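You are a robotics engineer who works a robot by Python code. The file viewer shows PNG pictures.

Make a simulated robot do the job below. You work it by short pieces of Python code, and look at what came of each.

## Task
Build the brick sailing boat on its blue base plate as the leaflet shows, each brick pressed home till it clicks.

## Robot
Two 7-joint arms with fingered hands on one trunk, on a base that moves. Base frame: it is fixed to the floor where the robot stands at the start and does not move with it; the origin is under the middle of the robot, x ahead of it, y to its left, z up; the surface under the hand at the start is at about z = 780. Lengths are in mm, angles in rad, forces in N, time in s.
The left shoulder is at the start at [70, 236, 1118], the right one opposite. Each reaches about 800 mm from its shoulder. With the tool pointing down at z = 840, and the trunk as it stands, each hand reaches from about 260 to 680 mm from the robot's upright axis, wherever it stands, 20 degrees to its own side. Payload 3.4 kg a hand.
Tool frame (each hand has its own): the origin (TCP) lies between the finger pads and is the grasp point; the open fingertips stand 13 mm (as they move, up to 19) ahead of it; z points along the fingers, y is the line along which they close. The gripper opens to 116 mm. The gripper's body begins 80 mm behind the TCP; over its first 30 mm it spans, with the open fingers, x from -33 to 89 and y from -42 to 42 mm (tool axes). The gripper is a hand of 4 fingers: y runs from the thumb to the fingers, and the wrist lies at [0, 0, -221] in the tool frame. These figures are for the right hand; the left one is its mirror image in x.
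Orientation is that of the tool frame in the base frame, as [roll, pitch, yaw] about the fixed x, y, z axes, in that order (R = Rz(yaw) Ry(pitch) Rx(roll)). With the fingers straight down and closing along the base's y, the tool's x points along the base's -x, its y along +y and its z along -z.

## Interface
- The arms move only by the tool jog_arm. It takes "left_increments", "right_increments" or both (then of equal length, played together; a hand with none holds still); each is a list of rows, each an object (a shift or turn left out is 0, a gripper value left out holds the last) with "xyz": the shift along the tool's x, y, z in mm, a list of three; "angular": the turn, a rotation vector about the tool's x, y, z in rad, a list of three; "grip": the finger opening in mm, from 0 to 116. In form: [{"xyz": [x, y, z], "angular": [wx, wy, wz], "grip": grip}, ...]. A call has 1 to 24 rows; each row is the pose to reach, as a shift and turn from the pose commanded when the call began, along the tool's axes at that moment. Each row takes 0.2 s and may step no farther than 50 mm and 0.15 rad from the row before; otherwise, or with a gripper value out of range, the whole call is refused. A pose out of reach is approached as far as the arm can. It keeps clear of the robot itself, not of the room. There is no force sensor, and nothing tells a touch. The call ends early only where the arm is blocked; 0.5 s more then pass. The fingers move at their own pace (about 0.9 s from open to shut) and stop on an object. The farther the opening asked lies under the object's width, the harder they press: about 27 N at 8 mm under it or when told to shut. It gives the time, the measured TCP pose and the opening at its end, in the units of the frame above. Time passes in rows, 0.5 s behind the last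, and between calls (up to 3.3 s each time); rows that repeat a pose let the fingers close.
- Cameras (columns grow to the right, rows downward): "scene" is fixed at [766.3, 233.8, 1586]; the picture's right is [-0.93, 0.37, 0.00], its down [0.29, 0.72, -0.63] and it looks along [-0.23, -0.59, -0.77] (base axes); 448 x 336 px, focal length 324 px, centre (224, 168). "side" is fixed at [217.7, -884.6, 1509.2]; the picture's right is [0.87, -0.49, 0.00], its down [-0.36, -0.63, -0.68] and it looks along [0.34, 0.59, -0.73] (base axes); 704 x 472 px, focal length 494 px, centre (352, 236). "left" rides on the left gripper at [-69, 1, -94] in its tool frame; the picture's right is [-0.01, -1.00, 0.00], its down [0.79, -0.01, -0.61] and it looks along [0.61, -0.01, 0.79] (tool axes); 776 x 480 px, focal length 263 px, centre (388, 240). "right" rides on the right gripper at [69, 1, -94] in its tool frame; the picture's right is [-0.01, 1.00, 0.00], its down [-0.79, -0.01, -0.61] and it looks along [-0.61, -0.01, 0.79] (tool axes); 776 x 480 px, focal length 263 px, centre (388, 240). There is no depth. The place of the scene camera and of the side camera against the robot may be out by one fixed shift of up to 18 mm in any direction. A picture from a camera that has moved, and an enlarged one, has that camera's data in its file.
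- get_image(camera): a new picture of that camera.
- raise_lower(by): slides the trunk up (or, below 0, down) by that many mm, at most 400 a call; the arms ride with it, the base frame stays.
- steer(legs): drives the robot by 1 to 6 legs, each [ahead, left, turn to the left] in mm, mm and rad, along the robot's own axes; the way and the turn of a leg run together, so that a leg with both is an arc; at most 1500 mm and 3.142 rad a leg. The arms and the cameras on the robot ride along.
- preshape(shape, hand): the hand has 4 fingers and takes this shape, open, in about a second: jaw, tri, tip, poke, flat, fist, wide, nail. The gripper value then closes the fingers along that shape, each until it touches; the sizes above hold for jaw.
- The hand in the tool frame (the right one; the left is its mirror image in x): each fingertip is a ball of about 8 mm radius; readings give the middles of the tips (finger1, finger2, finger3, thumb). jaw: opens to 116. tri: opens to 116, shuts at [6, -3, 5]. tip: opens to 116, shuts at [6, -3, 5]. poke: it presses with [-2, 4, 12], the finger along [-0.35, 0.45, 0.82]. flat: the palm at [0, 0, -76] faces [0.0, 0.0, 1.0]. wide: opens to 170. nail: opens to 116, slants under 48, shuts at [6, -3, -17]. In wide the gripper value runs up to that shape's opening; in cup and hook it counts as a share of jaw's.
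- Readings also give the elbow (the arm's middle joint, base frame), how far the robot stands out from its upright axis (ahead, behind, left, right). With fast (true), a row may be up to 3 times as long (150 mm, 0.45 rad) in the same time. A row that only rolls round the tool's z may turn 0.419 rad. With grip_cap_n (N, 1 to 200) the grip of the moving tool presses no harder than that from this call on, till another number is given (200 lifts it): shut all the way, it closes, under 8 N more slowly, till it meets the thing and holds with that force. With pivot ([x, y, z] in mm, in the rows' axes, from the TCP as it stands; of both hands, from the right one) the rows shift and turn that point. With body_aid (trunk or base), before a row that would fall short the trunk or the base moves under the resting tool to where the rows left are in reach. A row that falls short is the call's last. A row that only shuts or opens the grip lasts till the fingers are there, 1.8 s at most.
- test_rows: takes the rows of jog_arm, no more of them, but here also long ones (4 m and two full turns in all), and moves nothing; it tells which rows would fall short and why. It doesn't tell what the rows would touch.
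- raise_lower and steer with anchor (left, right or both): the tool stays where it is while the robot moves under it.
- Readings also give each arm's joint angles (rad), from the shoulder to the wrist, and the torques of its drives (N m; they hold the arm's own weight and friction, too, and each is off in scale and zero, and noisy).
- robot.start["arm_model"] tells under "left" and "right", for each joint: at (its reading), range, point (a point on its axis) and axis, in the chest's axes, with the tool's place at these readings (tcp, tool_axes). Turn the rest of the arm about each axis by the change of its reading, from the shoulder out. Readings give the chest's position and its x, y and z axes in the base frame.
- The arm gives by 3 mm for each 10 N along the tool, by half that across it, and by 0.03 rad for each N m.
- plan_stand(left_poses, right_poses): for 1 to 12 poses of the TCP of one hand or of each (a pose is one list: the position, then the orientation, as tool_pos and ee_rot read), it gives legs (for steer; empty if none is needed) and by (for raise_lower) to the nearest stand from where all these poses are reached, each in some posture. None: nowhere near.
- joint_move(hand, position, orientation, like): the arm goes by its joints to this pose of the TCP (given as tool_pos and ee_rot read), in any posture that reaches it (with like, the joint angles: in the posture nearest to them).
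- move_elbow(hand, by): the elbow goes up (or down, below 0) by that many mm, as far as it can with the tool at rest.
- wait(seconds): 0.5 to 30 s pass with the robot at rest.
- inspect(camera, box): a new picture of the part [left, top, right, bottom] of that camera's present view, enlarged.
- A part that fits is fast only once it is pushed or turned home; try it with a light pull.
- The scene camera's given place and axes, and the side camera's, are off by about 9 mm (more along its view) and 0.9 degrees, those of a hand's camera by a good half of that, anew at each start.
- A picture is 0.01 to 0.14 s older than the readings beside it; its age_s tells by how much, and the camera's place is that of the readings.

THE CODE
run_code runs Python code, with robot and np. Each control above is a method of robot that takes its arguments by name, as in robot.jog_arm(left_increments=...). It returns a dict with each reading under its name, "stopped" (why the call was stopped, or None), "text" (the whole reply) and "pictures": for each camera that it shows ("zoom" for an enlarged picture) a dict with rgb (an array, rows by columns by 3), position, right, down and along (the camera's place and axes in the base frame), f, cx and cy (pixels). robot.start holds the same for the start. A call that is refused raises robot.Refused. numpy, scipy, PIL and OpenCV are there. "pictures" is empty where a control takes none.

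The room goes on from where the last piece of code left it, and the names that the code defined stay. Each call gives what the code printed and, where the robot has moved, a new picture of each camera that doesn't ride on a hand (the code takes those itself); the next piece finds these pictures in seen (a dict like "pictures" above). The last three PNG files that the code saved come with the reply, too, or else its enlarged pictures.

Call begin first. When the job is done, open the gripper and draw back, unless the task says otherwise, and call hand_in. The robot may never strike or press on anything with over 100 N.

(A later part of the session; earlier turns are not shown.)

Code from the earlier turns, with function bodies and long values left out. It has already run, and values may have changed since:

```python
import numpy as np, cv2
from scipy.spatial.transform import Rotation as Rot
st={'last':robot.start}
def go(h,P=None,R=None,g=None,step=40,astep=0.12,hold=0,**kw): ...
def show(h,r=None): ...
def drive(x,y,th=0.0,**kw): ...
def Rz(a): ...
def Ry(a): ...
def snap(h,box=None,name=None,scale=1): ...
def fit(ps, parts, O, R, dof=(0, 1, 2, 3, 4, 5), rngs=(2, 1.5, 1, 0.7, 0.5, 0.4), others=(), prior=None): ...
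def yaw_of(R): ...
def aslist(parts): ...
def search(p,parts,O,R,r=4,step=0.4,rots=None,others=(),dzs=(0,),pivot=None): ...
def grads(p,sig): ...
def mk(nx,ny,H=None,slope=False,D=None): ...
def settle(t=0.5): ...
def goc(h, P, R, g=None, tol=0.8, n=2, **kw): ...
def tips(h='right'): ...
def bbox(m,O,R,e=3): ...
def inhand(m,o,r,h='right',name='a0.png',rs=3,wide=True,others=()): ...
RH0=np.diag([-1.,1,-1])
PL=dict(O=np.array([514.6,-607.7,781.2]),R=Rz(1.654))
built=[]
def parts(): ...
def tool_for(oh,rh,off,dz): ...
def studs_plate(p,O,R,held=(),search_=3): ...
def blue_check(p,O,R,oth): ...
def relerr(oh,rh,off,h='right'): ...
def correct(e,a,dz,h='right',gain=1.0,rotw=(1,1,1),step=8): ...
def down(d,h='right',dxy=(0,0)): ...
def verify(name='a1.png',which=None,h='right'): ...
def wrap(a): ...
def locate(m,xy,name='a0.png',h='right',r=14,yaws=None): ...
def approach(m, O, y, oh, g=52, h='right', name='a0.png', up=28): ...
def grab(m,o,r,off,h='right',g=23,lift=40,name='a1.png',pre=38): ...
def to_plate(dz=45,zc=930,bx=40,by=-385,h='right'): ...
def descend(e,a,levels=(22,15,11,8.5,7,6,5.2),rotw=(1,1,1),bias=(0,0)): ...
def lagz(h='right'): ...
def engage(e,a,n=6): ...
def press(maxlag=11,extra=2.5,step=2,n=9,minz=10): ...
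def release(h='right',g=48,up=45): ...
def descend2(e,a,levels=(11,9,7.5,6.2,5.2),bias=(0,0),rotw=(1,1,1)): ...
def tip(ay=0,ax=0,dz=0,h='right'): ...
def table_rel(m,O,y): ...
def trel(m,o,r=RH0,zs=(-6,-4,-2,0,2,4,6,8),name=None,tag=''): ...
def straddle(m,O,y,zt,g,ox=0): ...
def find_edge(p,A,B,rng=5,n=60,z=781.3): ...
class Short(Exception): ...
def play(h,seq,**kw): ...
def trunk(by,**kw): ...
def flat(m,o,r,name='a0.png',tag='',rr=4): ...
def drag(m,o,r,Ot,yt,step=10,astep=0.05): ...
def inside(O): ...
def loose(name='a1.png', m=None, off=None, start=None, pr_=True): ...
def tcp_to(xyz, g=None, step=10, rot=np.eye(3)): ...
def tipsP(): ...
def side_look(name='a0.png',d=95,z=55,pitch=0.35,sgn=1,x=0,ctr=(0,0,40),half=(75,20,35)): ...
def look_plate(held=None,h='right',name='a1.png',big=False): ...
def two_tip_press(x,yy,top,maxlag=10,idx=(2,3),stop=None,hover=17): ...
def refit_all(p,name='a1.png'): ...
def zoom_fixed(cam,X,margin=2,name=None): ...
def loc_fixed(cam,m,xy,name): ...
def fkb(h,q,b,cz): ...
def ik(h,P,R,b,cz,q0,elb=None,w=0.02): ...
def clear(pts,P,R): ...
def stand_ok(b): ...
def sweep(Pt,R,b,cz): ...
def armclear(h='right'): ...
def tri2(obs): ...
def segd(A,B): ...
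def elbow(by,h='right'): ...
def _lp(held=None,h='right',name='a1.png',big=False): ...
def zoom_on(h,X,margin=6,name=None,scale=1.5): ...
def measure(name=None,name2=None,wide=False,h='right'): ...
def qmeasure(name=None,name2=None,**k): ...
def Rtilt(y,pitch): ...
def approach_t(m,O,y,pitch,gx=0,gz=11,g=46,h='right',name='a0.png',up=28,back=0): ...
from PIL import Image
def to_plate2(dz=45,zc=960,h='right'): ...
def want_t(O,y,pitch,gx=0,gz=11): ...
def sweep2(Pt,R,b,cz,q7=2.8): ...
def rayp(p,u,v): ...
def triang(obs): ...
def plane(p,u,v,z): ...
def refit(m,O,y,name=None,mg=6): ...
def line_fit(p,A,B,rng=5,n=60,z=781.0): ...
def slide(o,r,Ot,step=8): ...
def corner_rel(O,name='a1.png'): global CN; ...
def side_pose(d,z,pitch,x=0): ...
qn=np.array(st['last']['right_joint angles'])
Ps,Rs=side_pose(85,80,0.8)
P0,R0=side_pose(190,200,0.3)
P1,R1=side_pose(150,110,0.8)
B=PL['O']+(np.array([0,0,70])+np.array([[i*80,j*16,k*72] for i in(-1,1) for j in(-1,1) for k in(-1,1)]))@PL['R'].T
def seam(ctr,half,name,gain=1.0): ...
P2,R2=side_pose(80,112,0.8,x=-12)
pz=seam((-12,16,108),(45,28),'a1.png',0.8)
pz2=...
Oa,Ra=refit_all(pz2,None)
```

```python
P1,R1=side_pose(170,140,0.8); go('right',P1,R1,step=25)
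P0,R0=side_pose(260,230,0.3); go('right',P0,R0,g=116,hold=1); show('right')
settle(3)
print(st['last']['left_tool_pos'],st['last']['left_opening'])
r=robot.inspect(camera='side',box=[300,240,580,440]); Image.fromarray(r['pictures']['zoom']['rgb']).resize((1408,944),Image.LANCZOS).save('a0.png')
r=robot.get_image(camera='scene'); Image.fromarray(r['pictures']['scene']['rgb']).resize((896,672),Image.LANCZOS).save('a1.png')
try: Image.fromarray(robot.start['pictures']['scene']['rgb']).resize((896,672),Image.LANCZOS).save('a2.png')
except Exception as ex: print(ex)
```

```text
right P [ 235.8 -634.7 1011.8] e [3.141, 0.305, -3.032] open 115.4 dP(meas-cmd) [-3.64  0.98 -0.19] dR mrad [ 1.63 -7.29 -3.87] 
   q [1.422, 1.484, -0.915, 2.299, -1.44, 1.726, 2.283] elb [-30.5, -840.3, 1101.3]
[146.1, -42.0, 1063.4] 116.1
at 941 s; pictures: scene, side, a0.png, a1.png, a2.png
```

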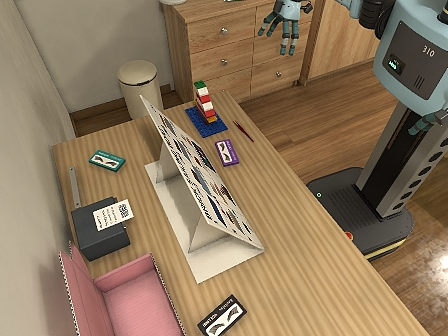

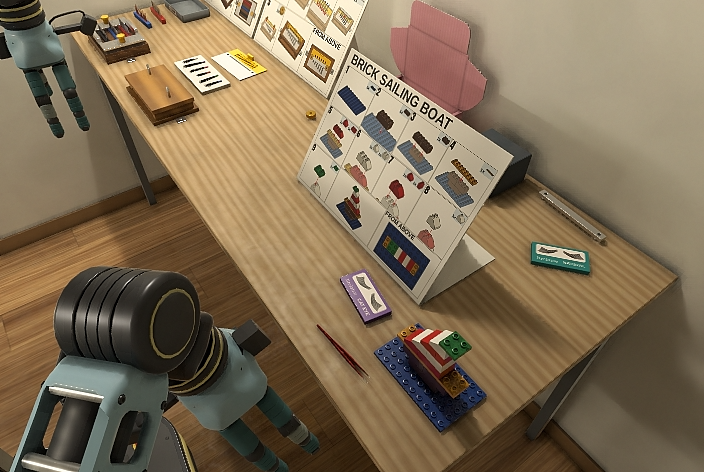

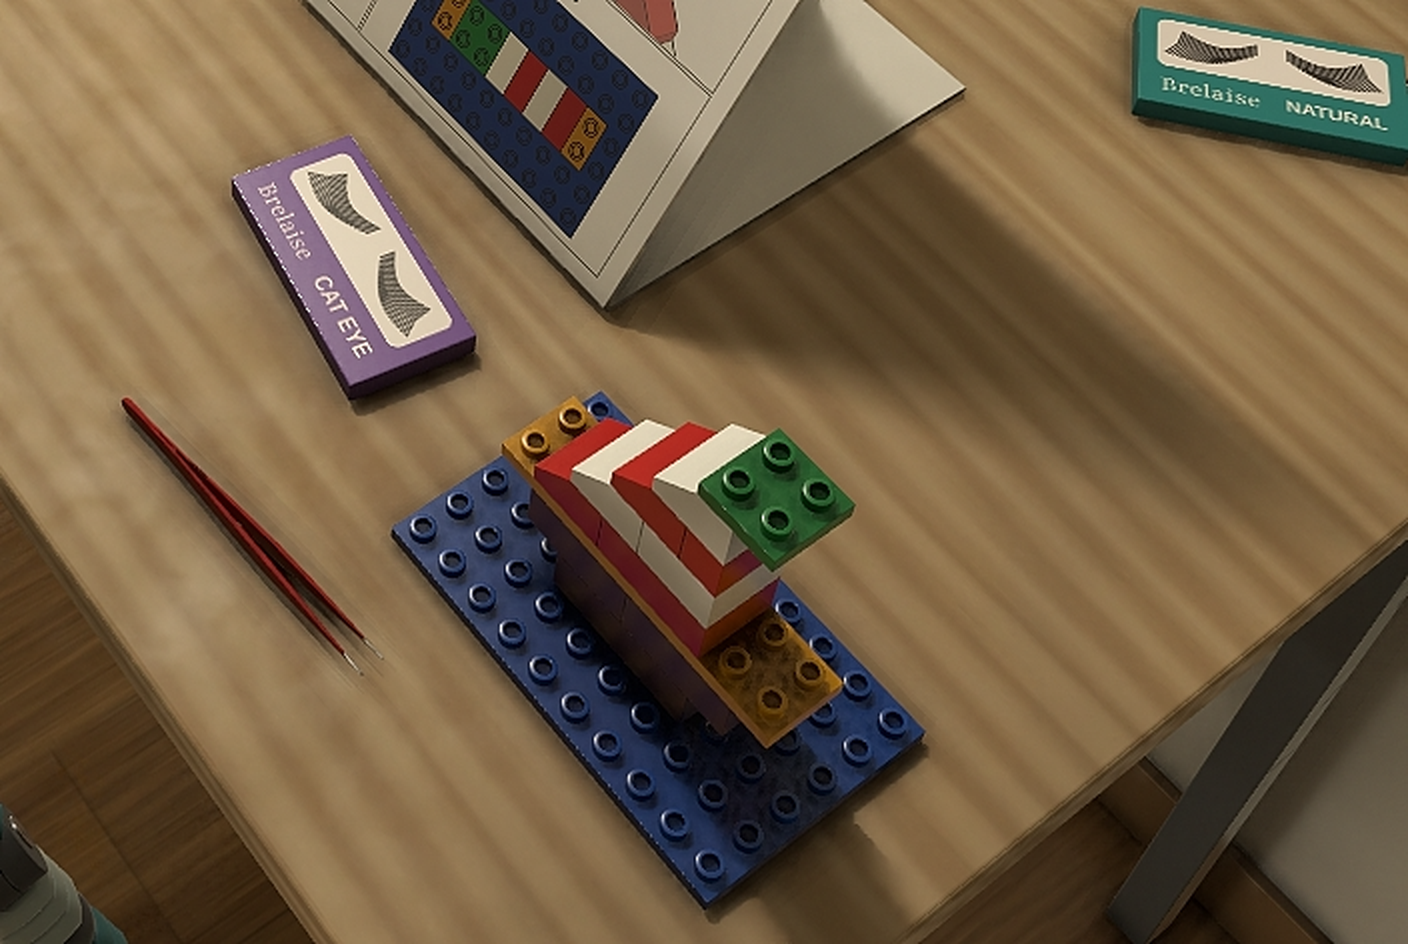

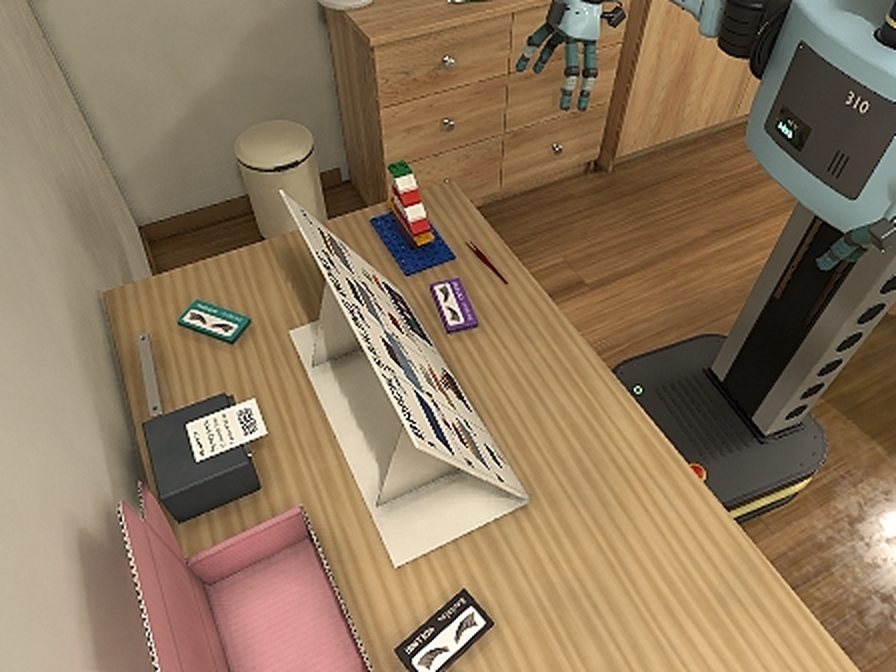

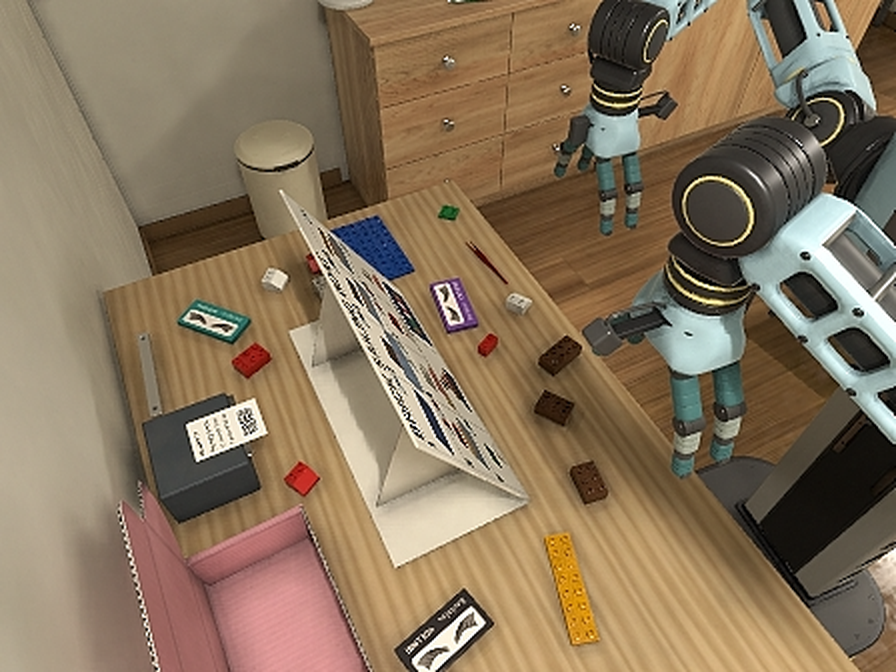

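Request:
hand_in()

```text
Handed in.
```

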